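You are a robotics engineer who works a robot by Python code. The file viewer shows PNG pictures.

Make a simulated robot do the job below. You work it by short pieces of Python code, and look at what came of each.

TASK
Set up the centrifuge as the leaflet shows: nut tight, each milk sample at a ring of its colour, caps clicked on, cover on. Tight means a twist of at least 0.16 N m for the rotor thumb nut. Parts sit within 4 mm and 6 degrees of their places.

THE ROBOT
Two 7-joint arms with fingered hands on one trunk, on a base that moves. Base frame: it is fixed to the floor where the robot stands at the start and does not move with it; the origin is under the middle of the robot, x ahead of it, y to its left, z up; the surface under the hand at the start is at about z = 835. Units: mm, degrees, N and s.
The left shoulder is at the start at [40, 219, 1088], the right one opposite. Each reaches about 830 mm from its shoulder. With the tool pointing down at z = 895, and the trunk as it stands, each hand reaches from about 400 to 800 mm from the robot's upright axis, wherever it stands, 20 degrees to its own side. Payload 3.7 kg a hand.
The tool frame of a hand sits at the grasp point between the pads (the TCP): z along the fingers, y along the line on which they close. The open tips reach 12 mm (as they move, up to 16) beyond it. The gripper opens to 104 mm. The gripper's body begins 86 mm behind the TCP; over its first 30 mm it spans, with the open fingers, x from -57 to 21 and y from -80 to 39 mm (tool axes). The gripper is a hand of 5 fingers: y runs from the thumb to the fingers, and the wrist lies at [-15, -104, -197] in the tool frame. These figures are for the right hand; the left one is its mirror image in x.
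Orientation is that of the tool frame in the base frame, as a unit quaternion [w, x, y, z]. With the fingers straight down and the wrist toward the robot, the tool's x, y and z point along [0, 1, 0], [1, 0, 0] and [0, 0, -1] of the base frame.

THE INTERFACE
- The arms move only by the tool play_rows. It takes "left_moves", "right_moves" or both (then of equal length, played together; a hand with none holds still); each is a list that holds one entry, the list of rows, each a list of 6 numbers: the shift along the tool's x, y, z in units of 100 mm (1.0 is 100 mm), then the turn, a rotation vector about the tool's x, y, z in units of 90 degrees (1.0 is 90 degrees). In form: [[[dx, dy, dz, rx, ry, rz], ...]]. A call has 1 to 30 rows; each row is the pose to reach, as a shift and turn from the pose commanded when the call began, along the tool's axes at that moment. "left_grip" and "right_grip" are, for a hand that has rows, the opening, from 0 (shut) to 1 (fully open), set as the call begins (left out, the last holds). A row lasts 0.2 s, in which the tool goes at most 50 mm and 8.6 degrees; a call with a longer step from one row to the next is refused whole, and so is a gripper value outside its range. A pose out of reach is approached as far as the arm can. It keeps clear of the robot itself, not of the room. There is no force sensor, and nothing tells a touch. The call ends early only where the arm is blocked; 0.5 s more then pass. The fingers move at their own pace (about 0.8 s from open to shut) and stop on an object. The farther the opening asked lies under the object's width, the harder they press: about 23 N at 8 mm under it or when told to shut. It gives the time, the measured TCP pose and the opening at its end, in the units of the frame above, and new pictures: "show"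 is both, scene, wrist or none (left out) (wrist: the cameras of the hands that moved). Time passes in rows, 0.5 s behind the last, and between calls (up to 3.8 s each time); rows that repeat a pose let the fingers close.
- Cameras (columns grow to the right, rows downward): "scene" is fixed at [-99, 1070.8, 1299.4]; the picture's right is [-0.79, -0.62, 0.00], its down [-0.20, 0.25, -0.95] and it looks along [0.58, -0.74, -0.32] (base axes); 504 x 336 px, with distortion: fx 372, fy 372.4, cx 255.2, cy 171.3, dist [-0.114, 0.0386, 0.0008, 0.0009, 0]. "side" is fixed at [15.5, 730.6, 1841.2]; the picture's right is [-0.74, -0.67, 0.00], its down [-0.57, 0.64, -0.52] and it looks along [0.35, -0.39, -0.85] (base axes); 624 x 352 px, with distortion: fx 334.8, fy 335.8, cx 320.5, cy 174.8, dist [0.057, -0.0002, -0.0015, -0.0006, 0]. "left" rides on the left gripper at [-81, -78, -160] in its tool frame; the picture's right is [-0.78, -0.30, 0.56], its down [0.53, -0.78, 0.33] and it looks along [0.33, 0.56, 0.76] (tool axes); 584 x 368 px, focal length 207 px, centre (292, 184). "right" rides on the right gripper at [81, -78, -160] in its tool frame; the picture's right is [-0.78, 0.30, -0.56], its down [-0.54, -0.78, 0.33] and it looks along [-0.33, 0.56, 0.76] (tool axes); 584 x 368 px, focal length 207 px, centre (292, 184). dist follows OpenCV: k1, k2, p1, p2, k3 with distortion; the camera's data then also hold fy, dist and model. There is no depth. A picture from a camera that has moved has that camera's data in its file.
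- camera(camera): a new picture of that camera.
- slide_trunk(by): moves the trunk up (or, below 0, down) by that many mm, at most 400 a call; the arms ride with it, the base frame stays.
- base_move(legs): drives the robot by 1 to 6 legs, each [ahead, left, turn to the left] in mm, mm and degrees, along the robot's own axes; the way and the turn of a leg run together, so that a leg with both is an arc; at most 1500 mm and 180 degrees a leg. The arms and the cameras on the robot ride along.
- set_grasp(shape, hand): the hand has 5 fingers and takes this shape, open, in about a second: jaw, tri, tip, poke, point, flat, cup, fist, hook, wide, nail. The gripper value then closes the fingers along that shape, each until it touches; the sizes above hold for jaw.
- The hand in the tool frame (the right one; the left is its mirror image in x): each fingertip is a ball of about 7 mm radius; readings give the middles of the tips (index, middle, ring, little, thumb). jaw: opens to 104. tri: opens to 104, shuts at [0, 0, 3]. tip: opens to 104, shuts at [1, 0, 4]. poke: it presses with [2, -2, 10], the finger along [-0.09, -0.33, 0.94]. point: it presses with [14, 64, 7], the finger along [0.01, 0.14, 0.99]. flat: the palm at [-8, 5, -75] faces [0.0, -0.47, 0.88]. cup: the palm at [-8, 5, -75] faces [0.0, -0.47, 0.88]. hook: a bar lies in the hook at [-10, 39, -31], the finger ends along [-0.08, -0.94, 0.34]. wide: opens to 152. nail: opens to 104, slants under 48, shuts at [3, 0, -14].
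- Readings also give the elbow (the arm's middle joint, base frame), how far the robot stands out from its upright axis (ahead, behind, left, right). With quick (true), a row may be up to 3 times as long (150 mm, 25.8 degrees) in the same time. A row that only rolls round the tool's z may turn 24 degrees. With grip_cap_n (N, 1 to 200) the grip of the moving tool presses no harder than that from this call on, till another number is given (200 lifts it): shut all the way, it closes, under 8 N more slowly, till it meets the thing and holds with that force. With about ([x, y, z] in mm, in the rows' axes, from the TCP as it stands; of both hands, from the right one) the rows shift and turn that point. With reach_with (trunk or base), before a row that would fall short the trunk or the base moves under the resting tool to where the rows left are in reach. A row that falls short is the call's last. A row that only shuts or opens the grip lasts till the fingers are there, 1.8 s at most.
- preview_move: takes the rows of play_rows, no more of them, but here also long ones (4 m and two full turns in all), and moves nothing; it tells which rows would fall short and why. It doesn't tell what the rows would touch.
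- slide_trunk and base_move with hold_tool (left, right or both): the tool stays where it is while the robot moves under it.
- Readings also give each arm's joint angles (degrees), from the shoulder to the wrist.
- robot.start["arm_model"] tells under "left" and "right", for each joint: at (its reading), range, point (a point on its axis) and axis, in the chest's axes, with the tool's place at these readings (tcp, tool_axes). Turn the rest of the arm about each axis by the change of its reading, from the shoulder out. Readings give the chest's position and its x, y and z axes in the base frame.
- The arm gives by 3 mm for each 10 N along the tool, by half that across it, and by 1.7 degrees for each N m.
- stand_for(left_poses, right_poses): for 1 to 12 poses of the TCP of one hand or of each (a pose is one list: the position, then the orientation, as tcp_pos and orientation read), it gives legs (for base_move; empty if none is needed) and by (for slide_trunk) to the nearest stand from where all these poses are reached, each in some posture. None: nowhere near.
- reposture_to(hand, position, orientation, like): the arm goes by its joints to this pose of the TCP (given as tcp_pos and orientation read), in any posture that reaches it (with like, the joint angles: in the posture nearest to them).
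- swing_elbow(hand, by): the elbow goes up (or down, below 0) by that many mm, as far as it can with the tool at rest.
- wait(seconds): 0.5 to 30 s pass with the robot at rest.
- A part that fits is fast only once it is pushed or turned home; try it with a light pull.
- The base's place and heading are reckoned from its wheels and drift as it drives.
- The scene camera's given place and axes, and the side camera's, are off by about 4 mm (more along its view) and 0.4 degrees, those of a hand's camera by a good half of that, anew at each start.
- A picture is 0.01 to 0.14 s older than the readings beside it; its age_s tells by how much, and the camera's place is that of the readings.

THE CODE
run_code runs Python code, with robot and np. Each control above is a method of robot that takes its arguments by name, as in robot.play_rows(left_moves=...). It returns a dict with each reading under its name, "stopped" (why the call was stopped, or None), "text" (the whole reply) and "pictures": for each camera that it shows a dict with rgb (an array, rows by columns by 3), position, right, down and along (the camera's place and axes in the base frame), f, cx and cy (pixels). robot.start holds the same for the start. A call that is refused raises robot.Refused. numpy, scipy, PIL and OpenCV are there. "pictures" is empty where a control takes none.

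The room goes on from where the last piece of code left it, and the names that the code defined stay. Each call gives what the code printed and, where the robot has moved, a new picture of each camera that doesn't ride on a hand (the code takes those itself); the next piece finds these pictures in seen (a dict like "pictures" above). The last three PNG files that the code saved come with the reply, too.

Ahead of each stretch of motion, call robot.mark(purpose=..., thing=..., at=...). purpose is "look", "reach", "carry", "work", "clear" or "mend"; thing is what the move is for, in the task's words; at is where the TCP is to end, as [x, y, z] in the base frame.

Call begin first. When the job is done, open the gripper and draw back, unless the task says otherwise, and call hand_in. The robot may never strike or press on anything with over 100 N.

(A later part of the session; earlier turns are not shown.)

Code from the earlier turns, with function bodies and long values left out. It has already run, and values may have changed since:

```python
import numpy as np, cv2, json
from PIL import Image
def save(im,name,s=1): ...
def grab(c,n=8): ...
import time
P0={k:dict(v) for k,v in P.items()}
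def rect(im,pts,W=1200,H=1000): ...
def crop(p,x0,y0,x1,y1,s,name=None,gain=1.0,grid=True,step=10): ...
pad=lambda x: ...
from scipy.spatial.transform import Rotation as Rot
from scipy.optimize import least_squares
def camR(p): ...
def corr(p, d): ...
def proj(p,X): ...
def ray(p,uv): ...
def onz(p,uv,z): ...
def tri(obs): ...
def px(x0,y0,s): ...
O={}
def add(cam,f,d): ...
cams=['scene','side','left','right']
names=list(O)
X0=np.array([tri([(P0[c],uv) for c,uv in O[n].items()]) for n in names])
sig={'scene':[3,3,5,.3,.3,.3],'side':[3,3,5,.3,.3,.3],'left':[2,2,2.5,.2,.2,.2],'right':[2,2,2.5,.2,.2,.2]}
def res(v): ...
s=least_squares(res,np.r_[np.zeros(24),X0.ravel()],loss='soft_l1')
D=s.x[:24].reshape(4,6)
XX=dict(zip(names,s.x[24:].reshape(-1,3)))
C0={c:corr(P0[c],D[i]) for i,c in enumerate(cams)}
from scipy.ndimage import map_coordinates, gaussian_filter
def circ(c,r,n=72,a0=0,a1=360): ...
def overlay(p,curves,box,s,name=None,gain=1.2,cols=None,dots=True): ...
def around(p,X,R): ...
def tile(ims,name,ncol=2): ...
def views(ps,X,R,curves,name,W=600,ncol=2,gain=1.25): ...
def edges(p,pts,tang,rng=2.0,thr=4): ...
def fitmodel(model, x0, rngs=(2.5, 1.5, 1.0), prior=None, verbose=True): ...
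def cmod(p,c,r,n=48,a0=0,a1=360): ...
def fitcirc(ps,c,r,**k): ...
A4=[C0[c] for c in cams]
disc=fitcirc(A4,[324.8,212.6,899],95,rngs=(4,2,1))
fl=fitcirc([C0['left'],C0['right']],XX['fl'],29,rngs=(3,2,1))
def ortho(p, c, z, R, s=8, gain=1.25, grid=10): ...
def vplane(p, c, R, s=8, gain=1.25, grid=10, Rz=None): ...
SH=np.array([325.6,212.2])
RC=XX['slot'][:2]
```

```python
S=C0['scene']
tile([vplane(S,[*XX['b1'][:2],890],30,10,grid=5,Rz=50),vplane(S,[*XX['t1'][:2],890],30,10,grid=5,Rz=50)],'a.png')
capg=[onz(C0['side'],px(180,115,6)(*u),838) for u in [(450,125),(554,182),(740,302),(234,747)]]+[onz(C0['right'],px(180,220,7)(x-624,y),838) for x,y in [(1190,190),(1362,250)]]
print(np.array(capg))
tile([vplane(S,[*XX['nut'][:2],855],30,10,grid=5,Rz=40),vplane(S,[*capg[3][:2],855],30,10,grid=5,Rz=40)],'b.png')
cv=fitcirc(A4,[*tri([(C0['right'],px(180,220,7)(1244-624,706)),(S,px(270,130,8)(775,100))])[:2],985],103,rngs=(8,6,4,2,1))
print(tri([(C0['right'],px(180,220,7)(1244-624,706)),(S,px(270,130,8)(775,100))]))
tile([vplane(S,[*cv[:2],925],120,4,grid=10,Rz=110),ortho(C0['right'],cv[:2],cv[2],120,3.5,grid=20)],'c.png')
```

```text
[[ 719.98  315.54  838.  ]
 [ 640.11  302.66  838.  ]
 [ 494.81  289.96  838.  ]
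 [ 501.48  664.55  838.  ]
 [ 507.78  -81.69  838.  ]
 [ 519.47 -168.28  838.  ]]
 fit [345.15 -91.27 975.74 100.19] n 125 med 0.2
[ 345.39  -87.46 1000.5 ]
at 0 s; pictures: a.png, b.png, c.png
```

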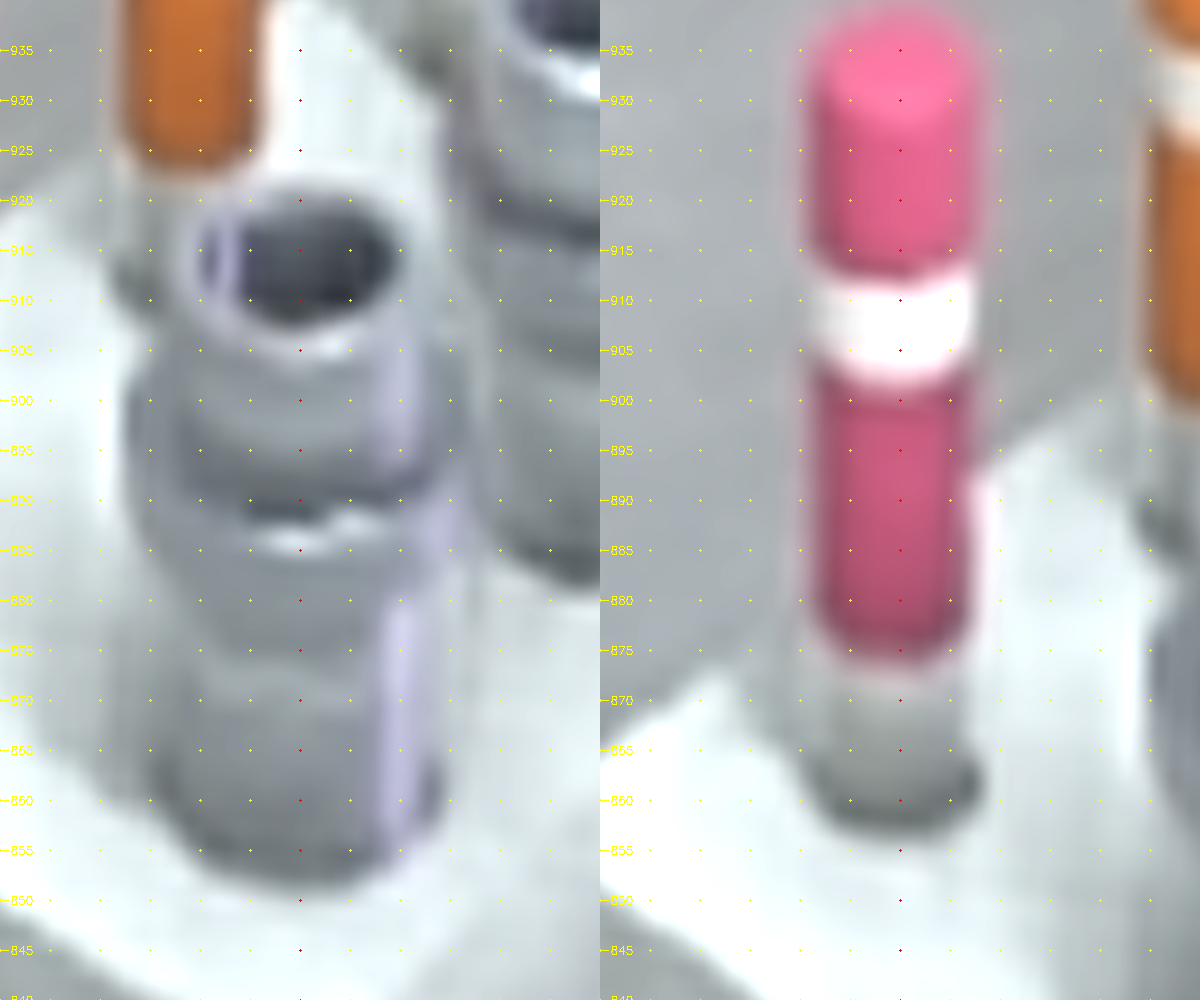

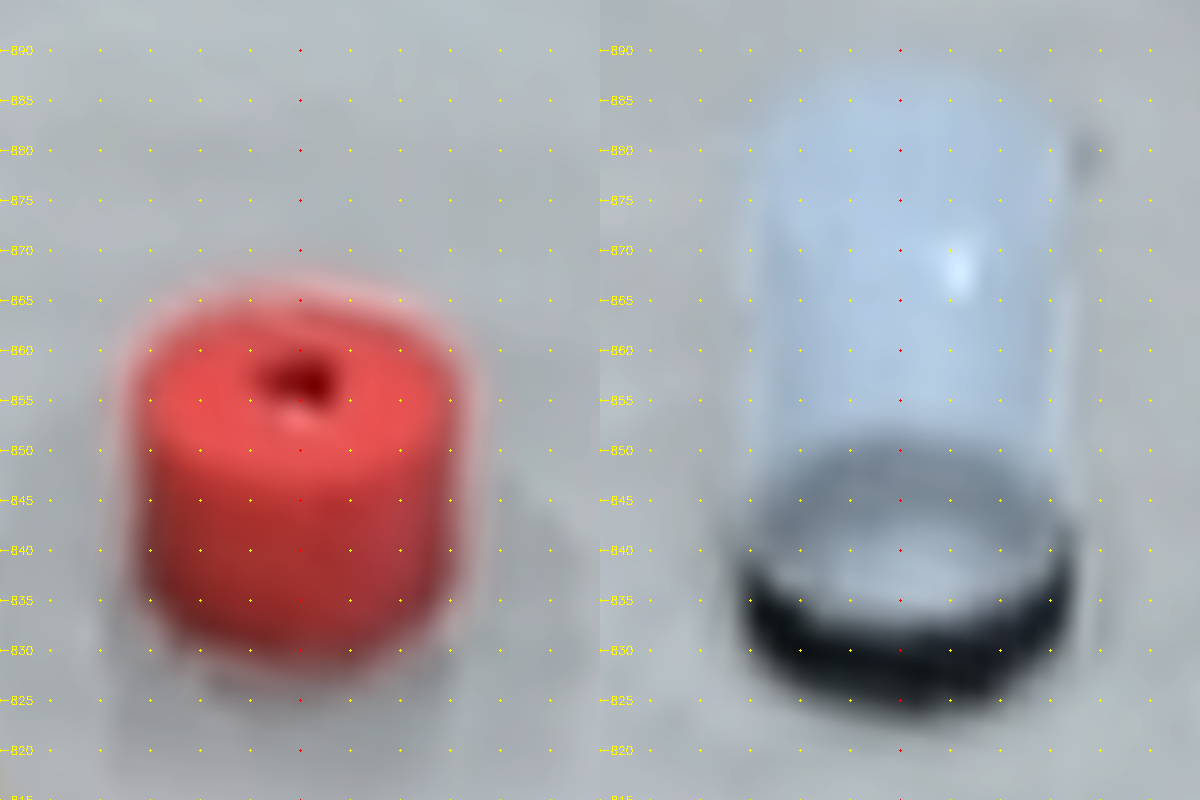

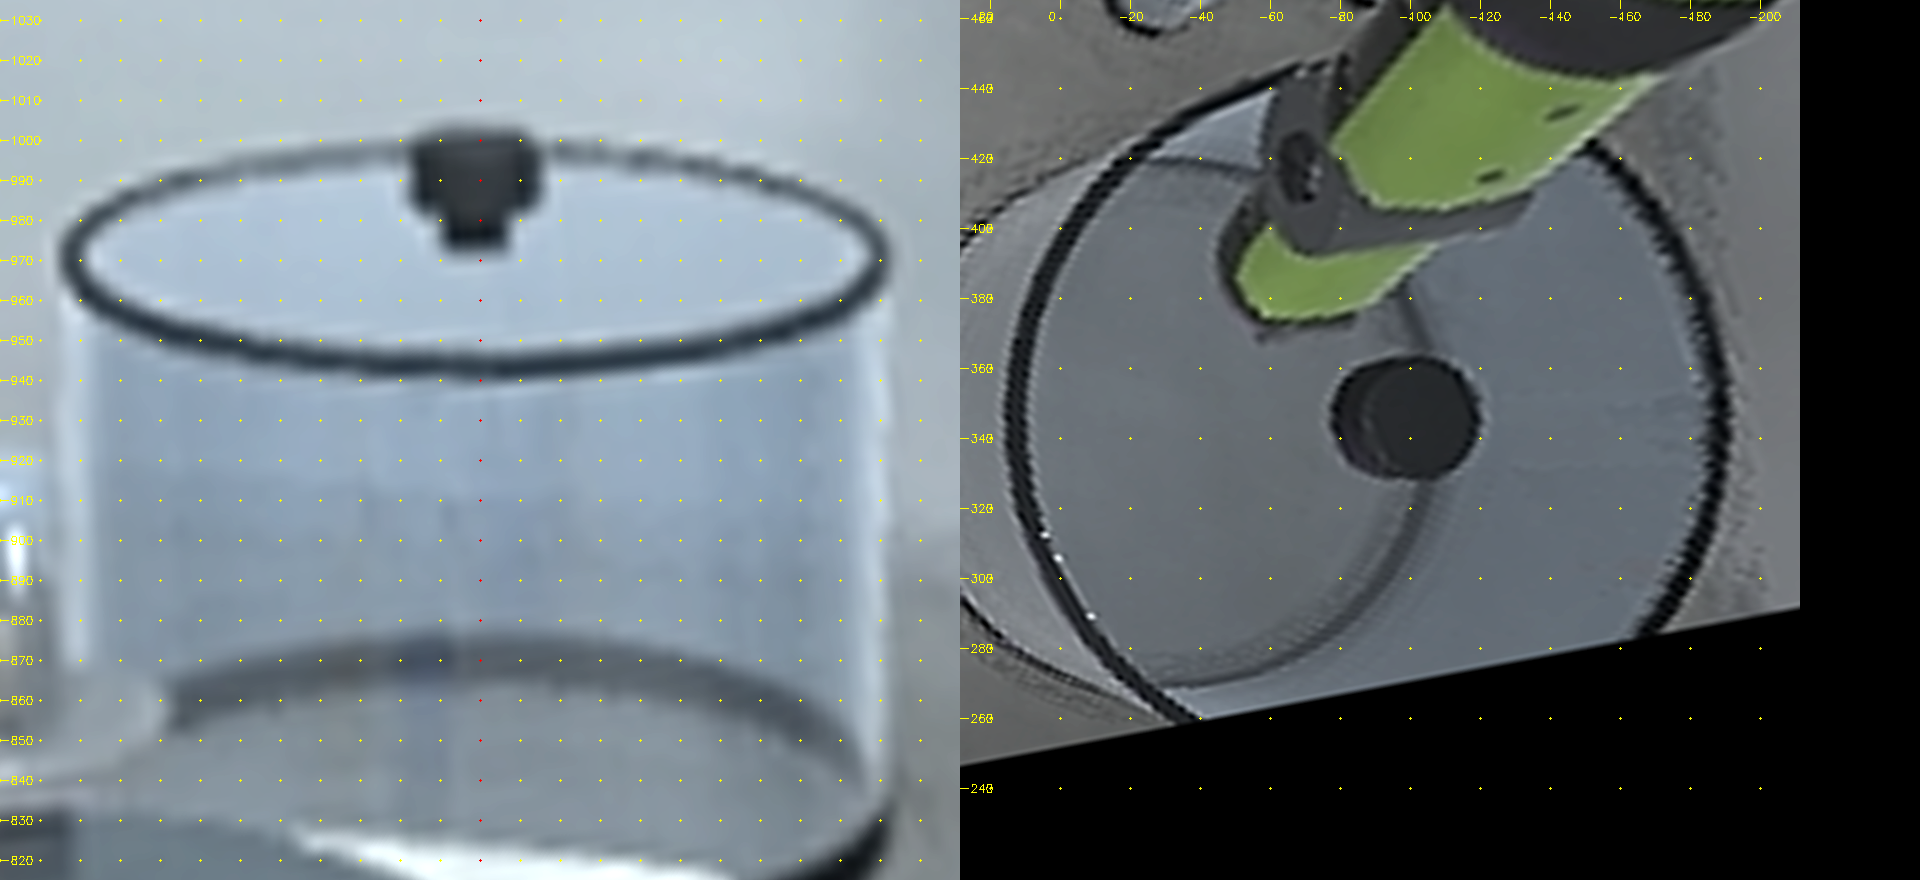

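```python
AM=robot.start['arm_model']
ST=dict(robot.start)
def fk(hand,q,chest=None,full=False):
    m=AM[hand]; R=np.eye(3); t=np.zeros(3); pts=[];axs=[]
    for a,p,ax,qq in zip(m['at'],m['point'],m['axis'],q):
        ax=np.array(ax);ax=ax/np.linalg.norm(ax);p=np.array(p)
        pts.append(R@p+t);axs.append(R@ax)
        Ri=Rot.from_rotvec(ax*np.radians(qq-a)).as_matrix()
        t=R@(p-Ri@p)+t; R=R@Ri
    ch=np.array(ST['chest position'] if chest is None else chest)
    CA=np.array(ST['chest axes']).T
    pos=CA@(R@np.array(m['tcp'])+t)+ch; Rt=CA@R@np.array(m['tool_axes']).T
    if full: return pos,Rt,np.array(pts)@CA.T+ch,np.array(axs)@CA.T
    return pos,Rt
def Ryaw(psi,tx=0,ty=0):
    c,s=np.cos(np.radians(psi)),np.sin(np.radians(psi))
    R=np.array([[-s,c,0],[c,s,0],[0,0,-1.]]).T
    return R@Rot.from_rotvec(np.radians([tx,ty,0])).as_matrix()
def ik(hand,pos,R,q0,chest=None,it=150,center=0.0):
    q=np.array(q0,float); rg=np.array(AM[hand]['range']); mid=rg.mean(1); half=(rg[:,1]-rg[:,0])/2
    for i in range(it):
        p,Rt,pts,axs=fk(hand,q,chest,True)
        e=np.r_[(pos-p)/200,Rot.from_matrix(R@Rt.T).as_rotvec()]
        J=np.vstack([np.cross(axs,p-pts).T/200,axs.T])
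        Jp=J.T@np.linalg.inv(J@J.T+1e-4*np.eye(6))
        u=(q-mid)/half
        dq=Jp@e+center*(np.eye(7)-Jp@J)@(-u**7/half*100)
        n=np.abs(dq).max()
        if n>.2: dq*=.2/n
        q=np.clip(q+np.degrees(dq),rg[:,0],rg[:,1])
        if np.linalg.norm(e)<2e-4 and n<2e-3: break
    p,Rt,pts,axs=fk(hand,q,chest,True)
    err=np.linalg.norm(pos-p)+np.degrees(Rot.from_matrix(R@Rt.T).magnitude())
    return q,err,np.minimum(q-rg[:,0],rg[:,1]-q).min(),pts[3]
qL=np.array(ST['left_joint angles']);qR=np.array(ST['right_joint angles'])
print(fk('left',qL),fk('right',qR))
for nm,pos in dict(shaft=[325.6,212.2,985],shafthi=[325.6,212.2,1080],nearring=[268,179,980],rotor=[601,468,853],nut=[581,695,850],capA=[720,315,872],b1=[311,658,910],b6=[341,401,910]).items():
    print(nm)
    for psi in range(-150,91,30):
        q,err,mg,el=ik('left',np.array(pos,float),Ryaw(psi),qL,center=.2)
        print('  ',psi,q.round(0),'err %.1f mg %.0f'%(err,mg),el.round(0))
```

```text
(array([ 273.07,  367.91, 1233.16]), array([[-0.,  1.,  0.],
       [ 1.,  0.,  0.],
       [ 0.,  0., -1.]])) (array([ 419.37,   67.79, 1254.23]), array([[-0.,  1., -0.],
       [ 1.,  0.,  0.],
       [ 0., -0., -1.]]))
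shaft
   -150 [ -48.  131.   52.  107.  150.  -90. -107.] err 0.0 mg 14 [ 211.  449. 1226.]
   -120 [-42. 121.  49. 113. 148. -76. -83.] err 0.0 mg 16 [ 168.  484. 1208.]
   -90 [-32. 111.  42. 122. 139. -63. -53.] err 0.0 mg 22 [ 120.  510. 1189.]
   -60 [-13. 107.  27. 133. 120. -52. -14.] err 0.0 mg 11 [  80.  519. 1185.]
   -30 [ -2. 114.  20. 143.  97. -48.  35.] err 0.0 mg 1 [  64.  507. 1220.]
   0 [-18. 119.  41. 144.  84. -67.  81.] err 36.3 mg 0 [ 104.  492. 1238.]
   30 [-30. 132.  54. 144.  89. -84. 118.] err 17.5 mg 0 [ 162.  443. 1277.]
   60 [-37. 143.  59. 138. 102. -96. 146.] err 0.0 mg 4 [ 206.  396. 1292.]
   90 [ -41.  147.   57.  127.  115. -102.  168.] err 6.0 mg 0 [ 228.  378. 1288.]
shafthi
   -150 [ -43.  132.   61.   98.  157. -103. -100.] err 0.0 mg 7 [ 202.  442. 1246.]
   -120 [-40. 123.  62. 104. 154. -90. -75.] err 0.0 mg 10 [ 167.  477. 1223.]
   -90 [-32. 114.  58. 113. 145. -76. -46.] err 0.0 mg 19 [ 125.  502. 1205.]
   -60 [-17. 110.  49. 124. 131. -67. -12.] err 0.0 mg 20 [  88.  512. 1200.]
   -30 [ -3. 114.  40. 132. 116. -64.  27.] err 0.0 mg 12 [  63.  504. 1227.]
   0 [ -6. 122.  47. 137. 106. -73.  68.] err 0.0 mg 7 [  73.  480. 1266.]
   30 [-15. 133.  56. 135. 106. -88. 102.] err 0.0 mg 9 [ 109.  440. 1306.]
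   60 [ -22.  143.   60.  128.  113. -101.  130.] err 0.0 mg 4 [ 148.  396. 1328.]
   90 [ -27.  147.   58.  118.  124. -110.  155.] err 8.9 mg 0 [ 176.  378. 1327.]
nearring
   -150 [-46. 129.  55. 121. 151. -82. -98.] err 0.0 mg 13 [ 200.  455. 1227.]
   -120 [-39. 118.  50. 127. 147. -69. -74.] err 0.0 mg 17 [ 153.  491. 1207.]
   -90 [-25. 109.  41. 136. 135. -57. -42.] err 0.0 mg 8 [ 103.  515. 1185.]
   -60 [ -9. 104.  30. 144. 114. -52.   1.] err 17.7 mg 0 [  70.  524. 1171.]
   -30 [  0. 109.  27. 144.  96. -56.  48.] err 91.3 mg 0 [  57.  516. 1200.]
   0 [-15. 121.  50. 144.  91. -70.  93.] err 115.2 mg 0 [  97.  483. 1256.]
   30 [-31. 139.  67. 144. 100. -87. 133.] err 71.4 mg 0 [ 176.  413. 1299.]
   60 [-38. 147.  69. 144. 112. -96. 160.] err 11.5 mg 0 [ 216.  376. 1300.]
   90 [-36. 147.  61. 135. 126. -95. 172.] err 16.7 mg 0 [ 211.  377. 1303.]
rotor
   -150 [ -66.  147.   44.    2.  149. -115. -172.] err 269.1 mg 0 [ 296.  381. 1185.]
   -120 [ -63.  143.   48.   17.  156. -109. -143.] err 258.9 mg 3 [ 278.  399. 1196.]
   -90 [ -66.  140.   68.   13.  146. -101. -117.] err 260.6 mg 0 [ 276.  409. 1184.]
   -60 [-66. 135.  52.  26. 161. -78. -91.] err 202.8 mg 0 [ 259.  434. 1171.]
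   -30 [-66. 128.  41.  50. 156. -47. -59.] err 76.3 mg 0 [ 236.  460. 1158.]
   0 [-62. 129.  28.  68. 125. -27.  -2.] err 0.0 mg 4 [ 229.  461. 1169.]
   30 [-59. 134.  25.  75.  87. -35.  64.] err 0.0 mg 7 [ 244.  441. 1188.]
   60 [-65. 140.  31.  70.  84. -56.  93.] err 0.0 mg 1 [ 274.  414. 1179.]
   90 [-66. 147.  36.  54.  93. -75. 109.] err 73.2 mg 0 [ 295.  382. 1183.]
nut
   -150 [ -60.  136.   32.   13.  160. -110. -170.] err 310.6 mg 2 [ 254.  432. 1189.]
   -120 [ -66.  136.   38.    5.  164. -113. -169.] err 307.5 mg 0 [ 263.  431. 1169.]
   -90 [ -66.  132.   48.    2.  164. -106. -143.] err 304.5 mg 0 [ 249.  446. 1166.]
   -60 [ -66.  128.   55.    4.  164.  -93. -117.] err 290.1 mg 0 [ 234.  460. 1161.]
   -30 [ 86.  50. -19.   5.  51. -89. -87.] err 126.9 mg 3 [ 251.  457. 1092.]
   0 [ 85.  47. -18.   2.  49. -67. -58.] err 63.6 mg 0 [ 261.  448. 1086.]
   30 [ 84.  44. -22.   2.  37. -52. -19.] err 16.4 mg 0 [ 273.  436. 1081.]
   60 [-66. 135.  21.  23. 130. -44.  37.] err 163.8 mg 0 [ 256.  439. 1163.]
   90 [ -66.  147.   50.    2.  132. -114.  -63.] err 441.5 mg 0 [ 296.  379. 1187.]
capA
   -150 [ -63.  143.   53.   13.  153. -110. -156.] err 333.8 mg 3 [ 281.  396. 1196.]
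   -120 [ -66.  147.   60.    3.  158. -108. -133.] err 335.2 mg 0 [ 296.  378. 1190.]
   -90 [ -66.  147.   70.    2.  152.  -96. -108.] err 339.3 mg 0 [ 295.  376. 1193.]
   -60 [ -66.  147.   78.    2.  136. -112. -120.] err 348.8 mg 0 [ 294.  376. 1196.]
   -30 [-66. 147.  53.  34. 147. -48. -42.] err 201.1 mg 0 [ 296.  379. 1188.]
   0 [-66. 147.  44.  47. 120. -36.  12.] err 133.5 mg 0 [ 296.  380. 1185.]
   30 [-66. 147.  45.  50.  93. -48.  62.] err 150.9 mg 0 [ 296.  380. 1186.]
   60 [-66. 147.  47.  43.  90. -67.  90.] err 219.3 mg 0 [ 296.  380. 1186.]
   90 [-66. 147.  47.  30.  98. -85. 108.] err 302.0 mg 0 [ 296.  380. 1186.]
b1
   -150 [ 103.   63. -120.   24.  103. -115. -172.] err 55.0 mg 0 [ 196.  495. 1114.]
   -120 [  96.   58.  -47.    2.   45. -115. -172.] err 66.0 mg 0 [ 217.  481. 1121.]
   -90 [  95.   63.  -46.    2.   62. -115. -145.] err 44.4 mg 0 [ 195.  495. 1114.]
   -60 [  74.   86.  -65.   41.  119. -103.  -99.] err 0.0 mg 12 [  80.  535. 1084.]
   -30 [ 80. 100. -79.  64. 125. -77. -69.] err 0.0 mg 38 [   3.  535. 1097.]
   0 [ 80. 110. -81.  83. 112. -58. -32.] err 0.0 mg 37 [ -47.  525. 1105.]
   30 [ 73. 113. -77.  97.  86. -51.  18.] err 0.0 mg 34 [ -62.  518. 1123.]
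   60 [ 63. 111. -69. 103.  65. -64.  63.] err 0.0 mg 36 [ -41.  523. 1136.]
   90 [ 28. 109. -41. 100.  67. -78.  97.] err 0.0 mg 37 [  12.  524. 1173.]
b6
   -150 [ 110.   71. -113.   91.  125. -111. -127.] err 0.0 mg 4 [ 155.  514. 1122.]
   -120 [  92.   80.  -88.   92.  127. -103. -102.] err 0.0 mg 12 [ 116.  528. 1090.]
   -90 [ 19.  86. -12.  99. 124. -90. -78.] err 0.0 mg 25 [  66.  536. 1070.]
   -60 [-20.  73.  38. 110. 108. -86. -46.] err 0.0 mg 29 [  28.  526. 1006.]
   -30 [ 63. 108. -65. 122. 107. -49. -19.] err 0.0 mg 22 [ -28.  527. 1131.]
   0 [ 59. 110. -61. 133.  77. -50.  34.] err 0.0 mg 11 [ -34.  523. 1144.]
   30 [ 46. 104. -46. 140.  60. -72.  77.] err 0.0 mg 4 [   5.  531. 1141.]
   60 [ -9. 115.   2. 138.  67. -82. 118.] err 0.0 mg 6 [  79.  507. 1216.]
   90 [-25. 127.  15. 130.  84. -88. 145.] err 0.0 mg 14 [ 141.  471. 1254.]
at 0 s; pictures: none, as the robot has not moved
```

```python
def q2R(q): return Rot.from_quat([q[1],q[2],q[3],q[0]]).as_matrix()
def R2q(R):
    x,y,z,w=Rot.from_matrix(R).as_quat(); return [float(w),float(x),float(y),float(z)]
CMD={h:(np.array(ST[h+'_tcp_pos']),Ryaw(0)) for h in ['left','right']}
def torow(p0,R0,p,R):
    return list(map(float,np.r_[R0.T@(np.array(p)-p0)/100,np.degrees(Rot.from_matrix(R0.T@R).as_rotvec())/90]))
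def prev(hand,wps):
    p0,R0=CMD[hand]
    rows=[torow(p0,R0,np.array(w[:3],float),Ryaw(*w[3:])) for w in wps]
    r=robot.preview_move(**{hand+'_moves':[rows]})
    print(r['text']); return r
r=prev('left',[[601,468,950,20],[601,468,853,20],[601,468,1050,20],[325.6,212.2,1050,-90],[325.6,212.2,976,-90],[325.6,212.2,1050,-90],[581,695,950,40],[581,695,850,40]])
print(r.keys())
r=prev('left',[[720,315,950,10],[720,315,872,10],[720,315,1050,10],[268,179,1060,-90],[268,179,980,-90],[268,179,1060,-90],[311,658,1000,-30],[311,658,910,-30],[341,401,910,-60]])
def pose(x,y,z,psi): return [float(x),float(y),float(z)]+R2q(Ryaw(psi))
r=robot.stand_for(left_poses=[pose(601,468,853,20),pose(325.6,212.2,976,-90),pose(581,695,850,40),pose(720,315,872,10),pose(268,179,980,-60),pose(341,401,910,-30)])
print(r)
# table edge and room
print(onz(C0['side'],[[300,351],[462,108]],835),onz(C0['scene'],[[335,335],[420,180]],835))
print(onz(C0['side'],[[545,270],[623,222],[623,351],[380,290]],0))
```

```text
left hand would fall short: row 7, 8 (row 7: joint 1 at its end (1 is at the shoulder); short by 19.0 mm and 4.0 degrees; no clear posture reaches the last pose from here; it does with the base 100.0 mm ahead and 0.0 to the left; it does with the tool turned by [30.0, -3.0, 0.0] degrees about the base axes; with reach_with the robot looks for a place from which the rows are in reach)
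left fingertips at the last pose, as now bent (base frame): [[630.0, 726.0, 849.0], [620.0, 740.0, 848.0], [609.0, 753.0, 852.0], [598.0, 763.0, 871.0], [536.0, 655.0, 850.0]]
dict_keys(['stopped', 'text', 'left hand would fall short', 'left fingertips at the last pose, as now bent (base frame)', 'pictures'])
left hand would fall short: row 1, 2, 3 (row 1: joint 1, 2 at its end (1 is at the shoulder); short by 38.0 mm and 1.0 degrees; another posture of the arm reaches the last pose; with reach_with the robot looks for a place from which the rows are in reach)
left fingertips at the last pose, as now bent (base frame): [[366.0, 346.0, 909.0], [381.0, 354.0, 908.0], [396.0, 361.0, 912.0], [408.0, 371.0, 931.0], [312.0, 450.0, 910.0]]
{'stopped': None, 'text': 'legs: [[0.0, 150.0, 0.0], [0.0, 0.0, -15.0]]\nby: -100.0', 'legs': [[0.0, 150.0, 0.0], [0.0, 0.0, -15.0]], 'by': -100.0, 'pictures': {}}
[[ 100.69  716.32  835.  ]
 [ 210.92 -320.88  835.  ]] [[ 102.42  595.93  835.  ]
 [ 206.57 -305.09  835.  ]]
[[ -533.03  -456.27     0.  ]
 [ -732.54 -1010.38    -0.  ]
 [ -936.79  -325.05     0.  ]
 [   50.95   220.62     0.  ]]
at 0 s; pictures: scene, side
```

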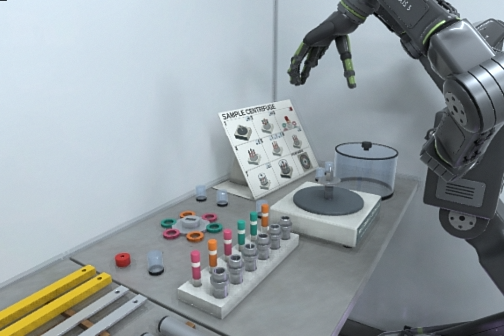

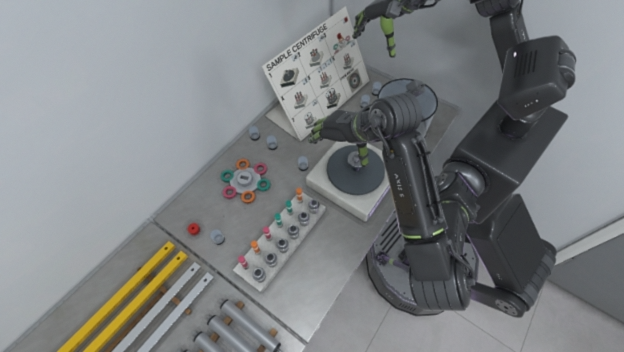

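```python
rng=np.random.default_rng(0)
def allik(hand,pos,R,chest,n=14):
    rg=np.array(AM[hand]['range']);out=[]
    for i in range(n):
        q0=rg.mean(1)+(rng.random(7)-.5)*(rg[:,1]-rg[:,0])*.7
        q,err,mg,el=ik(hand,np.array(pos,float),R,q0,chest,it=80,center=.2)
        if err<1: out.append((mg,q,el))
    out.sort(key=lambda t:-t[0]); return out
t0=time.time()
for ch in ([-20,200,1086.6],[-40,200,1040]):
  print('chest',ch)
  for nm,w in dict(capA=[720,315,868,-8],rotor=[601,468,853,15],nut=[581,695,850,25],shaft0=[325.6,212.2,990,0],shaft60=[325.6,212.2,990,-60],shaft90=[325.6,212.2,990,-95],shaft120=[325.6,212.2,990,-130],near=[268,179,1050,-55],b6=[341,401,910,-55],b1=[311,658,910,-20]).items():
    o=allik('left',w[:3],Ryaw(w[3]),ch,10)
    print(nm,len(o))
    last=None;k=0
    for mg,q,el in o:
        if last is None or all(np.abs(q-l).max()>40 for l in last):
            print('    mg %.0f'%mg,q.round(0),el.round(0)); last=(last or [])+[q];k+=1
        if k>=3:break
print(time.time()-t0)
```

```text
chest [-20, 200, 1086.6]
capA 7
    mg 24 [ 90.   5. -98.  26.  87. -50.  16.] [ 338.  427. 1082.]
    mg 20 [ 76.  -3. -20.  26.  17. -64.   4.] [ 332.  395. 1030.]
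    mg 12 [ 76. -11.  20.  26. -18. -64.  -7.] [ 328.  361. 1031.]
rotor 4
    mg 50 [ 88.  45. -94.  84.  56. -65.  63.] [ 259.  626. 1077.]
    mg 28 [ 54.  32. -37.  84.  29. -87.  40.] [252. 576. 940.]
nut 6
    mg 54 [ 72.  60. -69.  70.  58. -61.  38.] [ 187.  683. 1041.]
    mg 40 [ 51.  49. -25.  70.  38. -75.  25.] [199. 649. 965.]
    mg 26 [ 63.   3.  52.  70. -30. -79. -28.] [306. 448. 953.]
shaft0 7
    mg 14 [125.  20. -97. 130. -97.  85. -70.] [ 272.  507. 1258.]
    mg 14 [126.  20. -98. 130.  84. -84. 111.] [ 269.  507. 1263.]
shaft60 6
    mg 16 [113.  39. -93. 128.  92. -56.  34.] [ 257.  602. 1189.]
    mg 3 [ -50.  144.   68.  128.  -81.   42. -148.] [ 228.  590. 1255.]
    mg 3 [-49. 144.  68. 128.  99. -41.  32.] [ 226.  589. 1257.]
shaft90 6
    mg 28 [ 99.  37. -81. 116. 113. -64. -17.] [ 280.  594. 1131.]
    mg 20 [ 121.   36. -106.  116.  -50.   49.  152.] [ 252.  590. 1218.]
    mg 0 [-50. 147.  62. 116. -38.  42. 142.] [ 235.  576. 1259.]
shaft120 2
    mg 43 [ 115.   28. -104.  101.  -34.   69.  111.] [ 283.  549. 1207.]
near 5
    mg 14 [ 122.   31.  -84.  130.  -82.   64. -128.] [ 257.  564. 1239.]
    mg 14 [110.  29. -72. 130.  93. -76.  53.] [ 287.  554. 1192.]
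b6 6
    mg 12 [-21. 130.   9. 132. -52.  18. 157.] [ 114.  656. 1274.]
    mg 12 [ 41.  67. -29. 132.  87. -75.  -0.] [120. 705. 999.]
    mg 12 [-28. 117.  22. 132. 108. -31.  -7.] [ 107.  695. 1214.]
b1 8
    mg 27 [ 97. 111. -91. 117. 100. -61. -16.] [ -73.  720. 1075.]
    mg 27 [ 125.    5.  109.  117.  -87.  -83. -139.] [ 282.  466. 1261.]
    mg 27 [-31.  62.  56. 117.  87. -84. -14.] [-39. 705. 966.]
chest [-40, 200, 1040]
capA 0
rotor 7
    mg 46 [  94.   42.  -95.   78. -118.   67. -122.] [ 249.  614. 1056.]
    mg 31 [ 68.  36. -51.  78.  40. -84.  44.] [253. 589. 954.]
    mg 19 [ 54.   4.   2.  78.  -5. -96.   9.] [266. 442. 869.]
nut 7
    mg 54 [ 88.  58. -86.  63.  67. -61.  36.] [ 187.  674. 1037.]
    mg 29 [ 68.   6.  48.  63. -32. -81. -24.] [297. 463. 938.]
    mg 27 [  87.   57.  -83.   63. -114.   62. -145.] [ 187.  674. 1033.]
shaft0 2
    mg 21 [129.  22. -96. 123. -91.  85. -79.] [ 234.  517. 1231.]
    mg 21 [129.  22. -95. 123.  89. -85. 101.] [ 236.  517. 1229.]
shaft60 6
    mg 24 [ 99.  36. -70. 120.  93. -75.  29.] [ 264.  587. 1092.]
    mg 21 [  99.   36.  -70.  120.  -87.   75. -151.] [ 264.  586. 1091.]
    mg 4 [ 162.   17. -143.  120.  -11.   22.  155.] [ 110.  498. 1328.]
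shaft90 3
    mg 36 [105.  35. -80. 108. 120. -69. -20.] [ 260.  584. 1112.]
    mg 27 [ 127.   34. -108.  108.  -40.   53.  145.] [ 222.  579. 1200.]
shaft120 4
    mg 35 [110.  27. -91.  93. -38.  80. 116.] [ 274.  542. 1142.]
    mg 24 [ 96.  24. -70.  93. 128. -91. -53.] [ 294.  531. 1077.]
near 2
    mg 23 [124.  31. -80. 121. 105. -69.  44.] [ 232.  563. 1201.]
b6 4
    mg 17 [ 66.  69. -48. 127.  95. -74.   0.] [ 121.  708. 1002.]
    mg 12 [-20. 125.  19. 127. -52.  32. 160.] [  83.  671. 1212.]
b1 10
    mg 30 [-28.  71.  57. 113.  91. -85. -11.] [-33. 722. 956.]
    mg 25 [130.   2. 108. 113.  87.  82.  50.] [ 245.  448. 1241.]
    mg 16 [ 17. 131. -40. 113. -26.  31. 132.] [ -42.  664. 1236.]
12.921395301818848
at 0 s; pictures: none, as the robot has not moved
```

```python
def chain(hand,ch,q,ws):
    for nm,w in ws:
        q,err,mg,el=ik(hand,np.array(w[:3],float),Ryaw(*w[3:]),q,ch,center=.2)
        print('  %-8s'%nm,w[3],q.round(0),'err %.1f mg %.0f'%(err,mg),el.round(0))
    return q
for ch in ([-100,250,1086.6],[-80,230,1086.6]):
    print(ch)
    chain('left',ch,[88,45,-94,84,56,-65,63],[('rotor',[601,468,853,10]),('rotor',[601,468,853,25]),('rotor',[601,468,853,-30]),('rotor',[601,468,853,-60]),('shaft',[325.6,212.2,976,-30]),('shaft',[325.6,212.2,976,-85]),('shaft',[325.6,212.2,976,-100]),('shaft',[325.6,212.2,976,-120]),('shaft',[325.6,212.2,976,-60]),('shaft',[325.6,212.2,976,0]),('shaft',[325.6,212.2,976,20]),('shaft',[325.6,212.2,976,40]),('nut',[581,695,850,20]),('b1',[311,658,910,7]),('b1',[311,658,910,-20]),('b1',[311,658,910,-53]),('b6',[341,401,910,-53]),('b6',[341,401,910,7]),('near',[268,179,1060,-53]),('near',[268,179,1060,7])])
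    chain('right',ch,qR,[('park',[330,-20,1100,0]),('park',[330,-20,1100,30]),('park',[330,-20,1100,60]),('park',[400,-20,1100,45])])
```

```text
[-100, 250, 1086.6]
  rotor    10 [ 86.  27. -89.  56.  61. -60.  48.] err 0.0 mg 50 [ 232.  592. 1067.]
  rotor    25 [ 87.  23. -91.  54.  56. -67.  64.] err 0.0 mg 46 [ 240.  571. 1069.]
  rotor    -30 [ 82.  26. -78.  42.  90. -55. -18.] err 0.0 mg 40 [ 230.  591. 1052.]
  rotor    -60 [ 84.  15. -66.  13. 101. -73. -68.] err 23.0 mg 11 [ 250.  530. 1060.]
  shaft    -30 [101.  22. -85. 114.  70. -77.  65.] err 0.0 mg 30 [ 234.  570. 1148.]
  shaft    -85 [ 93.  26. -78.  99. 102. -67. -12.] err 0.0 mg 45 [ 234.  586. 1106.]
  shaft    -100 [ 91.  22. -75.  92. 110. -73. -31.] err 0.0 mg 42 [ 240.  570. 1096.]
  shaft    -120 [ 90.  17. -73.  81. 117. -85. -53.] err 0.0 mg 30 [ 249.  539. 1091.]
  shaft    -60 [ 99.  27. -85. 108.  86. -62.  25.] err 0.0 mg 36 [ 226.  595. 1137.]
  shaft    0 [116.  13. -99. 111.  76. -83. 100.] err 0.0 mg 32 [ 223.  516. 1223.]
  shaft    20 [ 123.    4. -105.  105.   86.  -88.  117.] err 0.0 mg 27 [ 210.  473. 1254.]
  shaft    40 [ 126.   -3. -109.   96.   97.  -93.  131.] err 0.0 mg 20 [ 200.  432. 1267.]
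  nut      20 [ 84.  43. -86.  46.  70. -53.  29.] err 0.0 mg 44 [ 185.  668. 1064.]
  b1       7 [ 89.  93. -85. 122.  69. -64.  41.] err 0.0 mg 22 [ -60.  785. 1089.]
  b1       -20 [ 89.  94. -85. 113.  92. -56.  -1.] err 0.0 mg 31 [ -65.  785. 1089.]
  b1       -53 [ 89.  88. -85.  99. 117. -67. -47.] err 0.0 mg 45 [ -31.  783. 1088.]
  b6       -53 [ 91.  60. -88. 117.  89. -56.   6.] err 0.0 mg 27 [ 118.  730. 1092.]
  b6       7 [ 99.  48. -96. 128.  58. -86.  90.] err 0.0 mg 16 [ 166.  688. 1122.]
  near     -53 [111.  20. -79. 111.  91. -72.  44.] err 0.0 mg 33 [ 222.  559. 1200.]
  near     7 [133.   4. -96. 106.  96. -88. 106.] err 0.0 mg 27 [ 172.  471. 1304.]
  park     0 [ 126.   65.  -89.  115.  -91.   90. -129.] err 0.0 mg 25 [  65. -249. 1177.]
  park     30 [ 116.   68.  -79.  109.  -78.   83. -165.] err 0.0 mg 7 [  62. -258. 1150.]
  park     60 [  80.   53.  -31.   96.  -79.  106. -172.] err 35.2 mg 0 [ 139. -218. 1070.]
  park     45 [  93.   53.  -52.   87.  -84.   94. -172.] err 26.5 mg 0 [ 142. -215. 1109.]
[-80, 230, 1086.6]
  rotor    10 [ 86.  33. -90.  65.  60. -60.  50.] err 0.0 mg 55 [ 237.  602. 1067.]
  rotor    25 [ 86.  29. -91.  63.  55. -69.  66.] err 0.0 mg 46 [ 246.  584. 1069.]
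  rotor    -30 [ 82.  33. -81.  52.  91. -54. -15.] err 0.0 mg 50 [ 234.  605. 1053.]
  rotor    -60 [ 86.  12. -59.   2.  95. -76. -76.] err 4.5 mg 0 [ 274.  497. 1075.]
  shaft    -30 [ 170.  -23.  -35.    2.  118. -115. -172.] err 750.4 mg 0 [  -6.  313. 1373.]
  shaft    -85 [ 136.  -23.  -81.    2.   73. -115. -158.] err 488.5 mg 0 [ 155.  305. 1294.]
  shaft    -100 [ 130.  -23.  -81.    2.   78. -115. -165.] err 432.0 mg 0 [ 175.  305. 1273.]
  shaft    -120 [ 122.  -23.  -83.    2.   83. -115. -172.] err 357.7 mg 0 [ 200.  305. 1239.]
  shaft    -60 [ 124.  -23.  -85.    2.   81. -111. -154.] err 430.3 mg 0 [ 195.  305. 1248.]
  shaft    0 [ 170.  -23.  -50.    2.  115. -111. -172.] err 717.3 mg 0 [  -3.  309. 1371.]
  shaft    20 [ 170.  -23.  -88.    2.   76.  -82. -172.] err 868.7 mg 0 [   9.  305. 1367.]
  shaft    40 [ 170.  -23.  -79.    2.   85. -114. -172.] err 712.6 mg 0 [   6.  305. 1368.]
  nut      20 [ 170.  -23.  -50.    2.  113. -112. -172.] err 1132.3 mg 0 [  -3.  309. 1371.]
  b1       7 [ 170.  -23.  -87.    2.   76.  -82. -172.] err 1050.7 mg 0 [   8.  305. 1367.]
  b1       -20 [ 170.  -23.  -44.    2.  117. -115. -172.] err 1012.5 mg 0 [  -5.  310. 1372.]
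  b1       -53 [ 170.  -23.  -44.    2.  115. -115. -172.] err 1034.5 mg 0 [  -4.  310. 1372.]
  b6       -53 [ 170.  -23.  -38.    2.  120. -115. -172.] err 903.1 mg 0 [  -6.  312. 1373.]
  b6       7 [ 170.  -23.  -78.    2.   79. -107. -172.] err 856.1 mg 0 [   5.  305. 1368.]
  near     -53 [ 144.  -23.  -86.    2.   72. -113. -127.] err 504.0 mg 0 [ 125.  305. 1318.]
  near     7 [ 170.  -23.  -76.    2.   79. -105. -172.] err 684.6 mg 0 [   5.  305. 1368.]
  park     0 [ 128.   64.  -89.  120.  -89.   91. -124.] err 0.0 mg 24 [  85. -267. 1184.]
  park     30 [ 118.   68.  -80.  114.  -77.   83. -160.] err 0.0 mg 12 [  79. -278. 1154.]
  park     60 [  79.   53.  -30.  103.  -77.  105. -172.] err 25.7 mg 0 [ 157. -240. 1068.]
  park     45 [  93.   54.  -53.   94.  -83.   92. -172.] err 17.3 mg 0 [ 157. -240. 1110.]
at 0 s; pictures: none, as the robot has not moved
```

```python
LF={}
LF['tl']=tri([(C0['scene'],px(0,0,3)(653,337)),(C0['left'],px(0,0,2)(634,73)),(C0['right'],px(0,0,2)(473,143))])
LF['tr']=tri([(C0['scene'],px(0,0,3)(868,298)),(C0['side'],(346,6))])
LF['br']=tri([(C0['left'],px(480,0,6)(396,122)),(C0['side'],px(295,65,7)(520,108))])
LF['bl']=XX['lf']; print(LF)
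print('wall',onz(C0['right'],px(10,60,7)(1290,400),835),onz(C0['side'],px(180,115,6)(10,465),835))
KEYS=['t','left_tcp_pos','left_orientation','left_width','left_fingertips','left_joint angles','left_elbow','right_tcp_pos','right_orientation','right_width','right_joint angles','robot x, y, heading','chest position','stopped']
LAST={}
def upd(r):
    for k,v in r.items():
        if k not in('pictures','text'): LAST[k]=v
    return r
robot.mark(purpose='reach',thing='rotor',at=[601,468,856])
r=upd(robot.base_move(legs=[[-100,280,0]],hold_tool='right'))
print(r['text'])
r=upd(robot.set_grasp(shape='tri',hand='left'))
print(r['text'])
P1={c:grab(c,6) for c in ['left','right']}
save(P1['left']['rgb'],'l.png',2);save(P1['right']['rgb'],'r.png',2)
```

```text
{'tl': array([ 726.28,  219.57, 1100.54]), 'tr': array([ 726.27, -199.31, 1097.36]), 'br': array([ 586.39, -214.03,  823.88]), 'bl': array([575.29, 219.22, 838.48])}
wall [759.81 277.14 835.  ] [726.28 641.33 835.  ]
t: 6.5
left_tcp_pos: [174.4, 651.1, 1232.5]
left_orientation: [0.001, 0.709, 0.705, -0.001]
left_width: 103.7
left_shape: jaw
left_fingertips: [[-5.5, 58.0, 2.7], [11.0, 58.8, 4.0], [28.3, 59.6, -0.4], [43.3, 57.3, -19.1], [0.3, -59.0, 2.1]]
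left_joint angles: [32.0, 122.2, 19.1, 105.5, 124.3, -92.5, 23.3]
left_elbow: [-132.0, 769.6, 1245.7]
right_tcp_pos: [416.9, 70.1, 1255.2]
right_orientation: [0.0, 0.709, 0.705, -0.001]
right_width: 103.5
right_shape: jaw
right_fingertips: [[6.6, 57.7, 2.6], [-11.6, 59.9, 3.7], [-28.0, 59.6, 0.5], [-42.6, 57.1, -19.7], [0.2, -58.7, 2.2]]
right_joint angles: [131.3, 34.1, -84.7, 69.9, -89.3, 98.5, -144.0]
right_elbow: [142.8, -99.9, 1268.9]
trunk travel left (down, up): [-325.0, 146.0]
robot x, y, heading: [-100.8, 283.2, -0.5]
stands out: [595.0, 388.0, 562.0, 448.0]
chest position: [-100.9, 285.0, 1087.5]
chest axes: [[1.0, -0.0057, 0.0], [0.0057, 1.0, -0.0008], [0.0, 0.0008, 1.0]]
t: 7.4
left_tcp_pos: [174.8, 650.9, 1232.5]
left_orientation: [0.001, 0.709, 0.705, -0.001]
left_width: 101.7
left_shape: tri
left_fingertips: [[-8.7, 57.7, 2.8], [9.6, 58.9, 3.5], [24.7, -6.6, -53.4], [37.2, -8.6, -57.1], [0.3, -59.0, 2.1]]
left_joint angles: [32.0, 122.2, 19.1, 105.5, 124.3, -92.5, 23.3]
left_elbow: [-132.0, 769.6, 1245.7]
right_tcp_pos: [417.3, 70.1, 1254.9]
right_orientation: [0.0, 0.709, 0.705, -0.001]
right_width: 103.5
right_shape: jaw
right_fingertips: [[6.6, 57.7, 2.6], [-11.6, 59.9, 3.7], [-28.0, 59.6, 0.5], [-42.6, 57.1, -19.7], [0.2, -58.7, 2.2]]
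right_joint angles: [131.3, 34.1, -84.7, 69.9, -89.3, 98.5, -144.0]
right_elbow: [142.8, -99.9, 1268.9]
trunk travel left (down, up): [-325.0, 146.0]
robot x, y, heading: [-100.8, 283.1, -0.5]
stands out: [596.0, 387.0, 562.0, 448.0]
chest position: [-100.5, 284.9, 1087.5]
chest axes: [[1.0, -0.0056, -0.0003], [0.0056, 1.0, -0.0008], [0.0003, 0.0008, 1.0]]
at 7 s; pictures: scene, side, l.png, r.png
```

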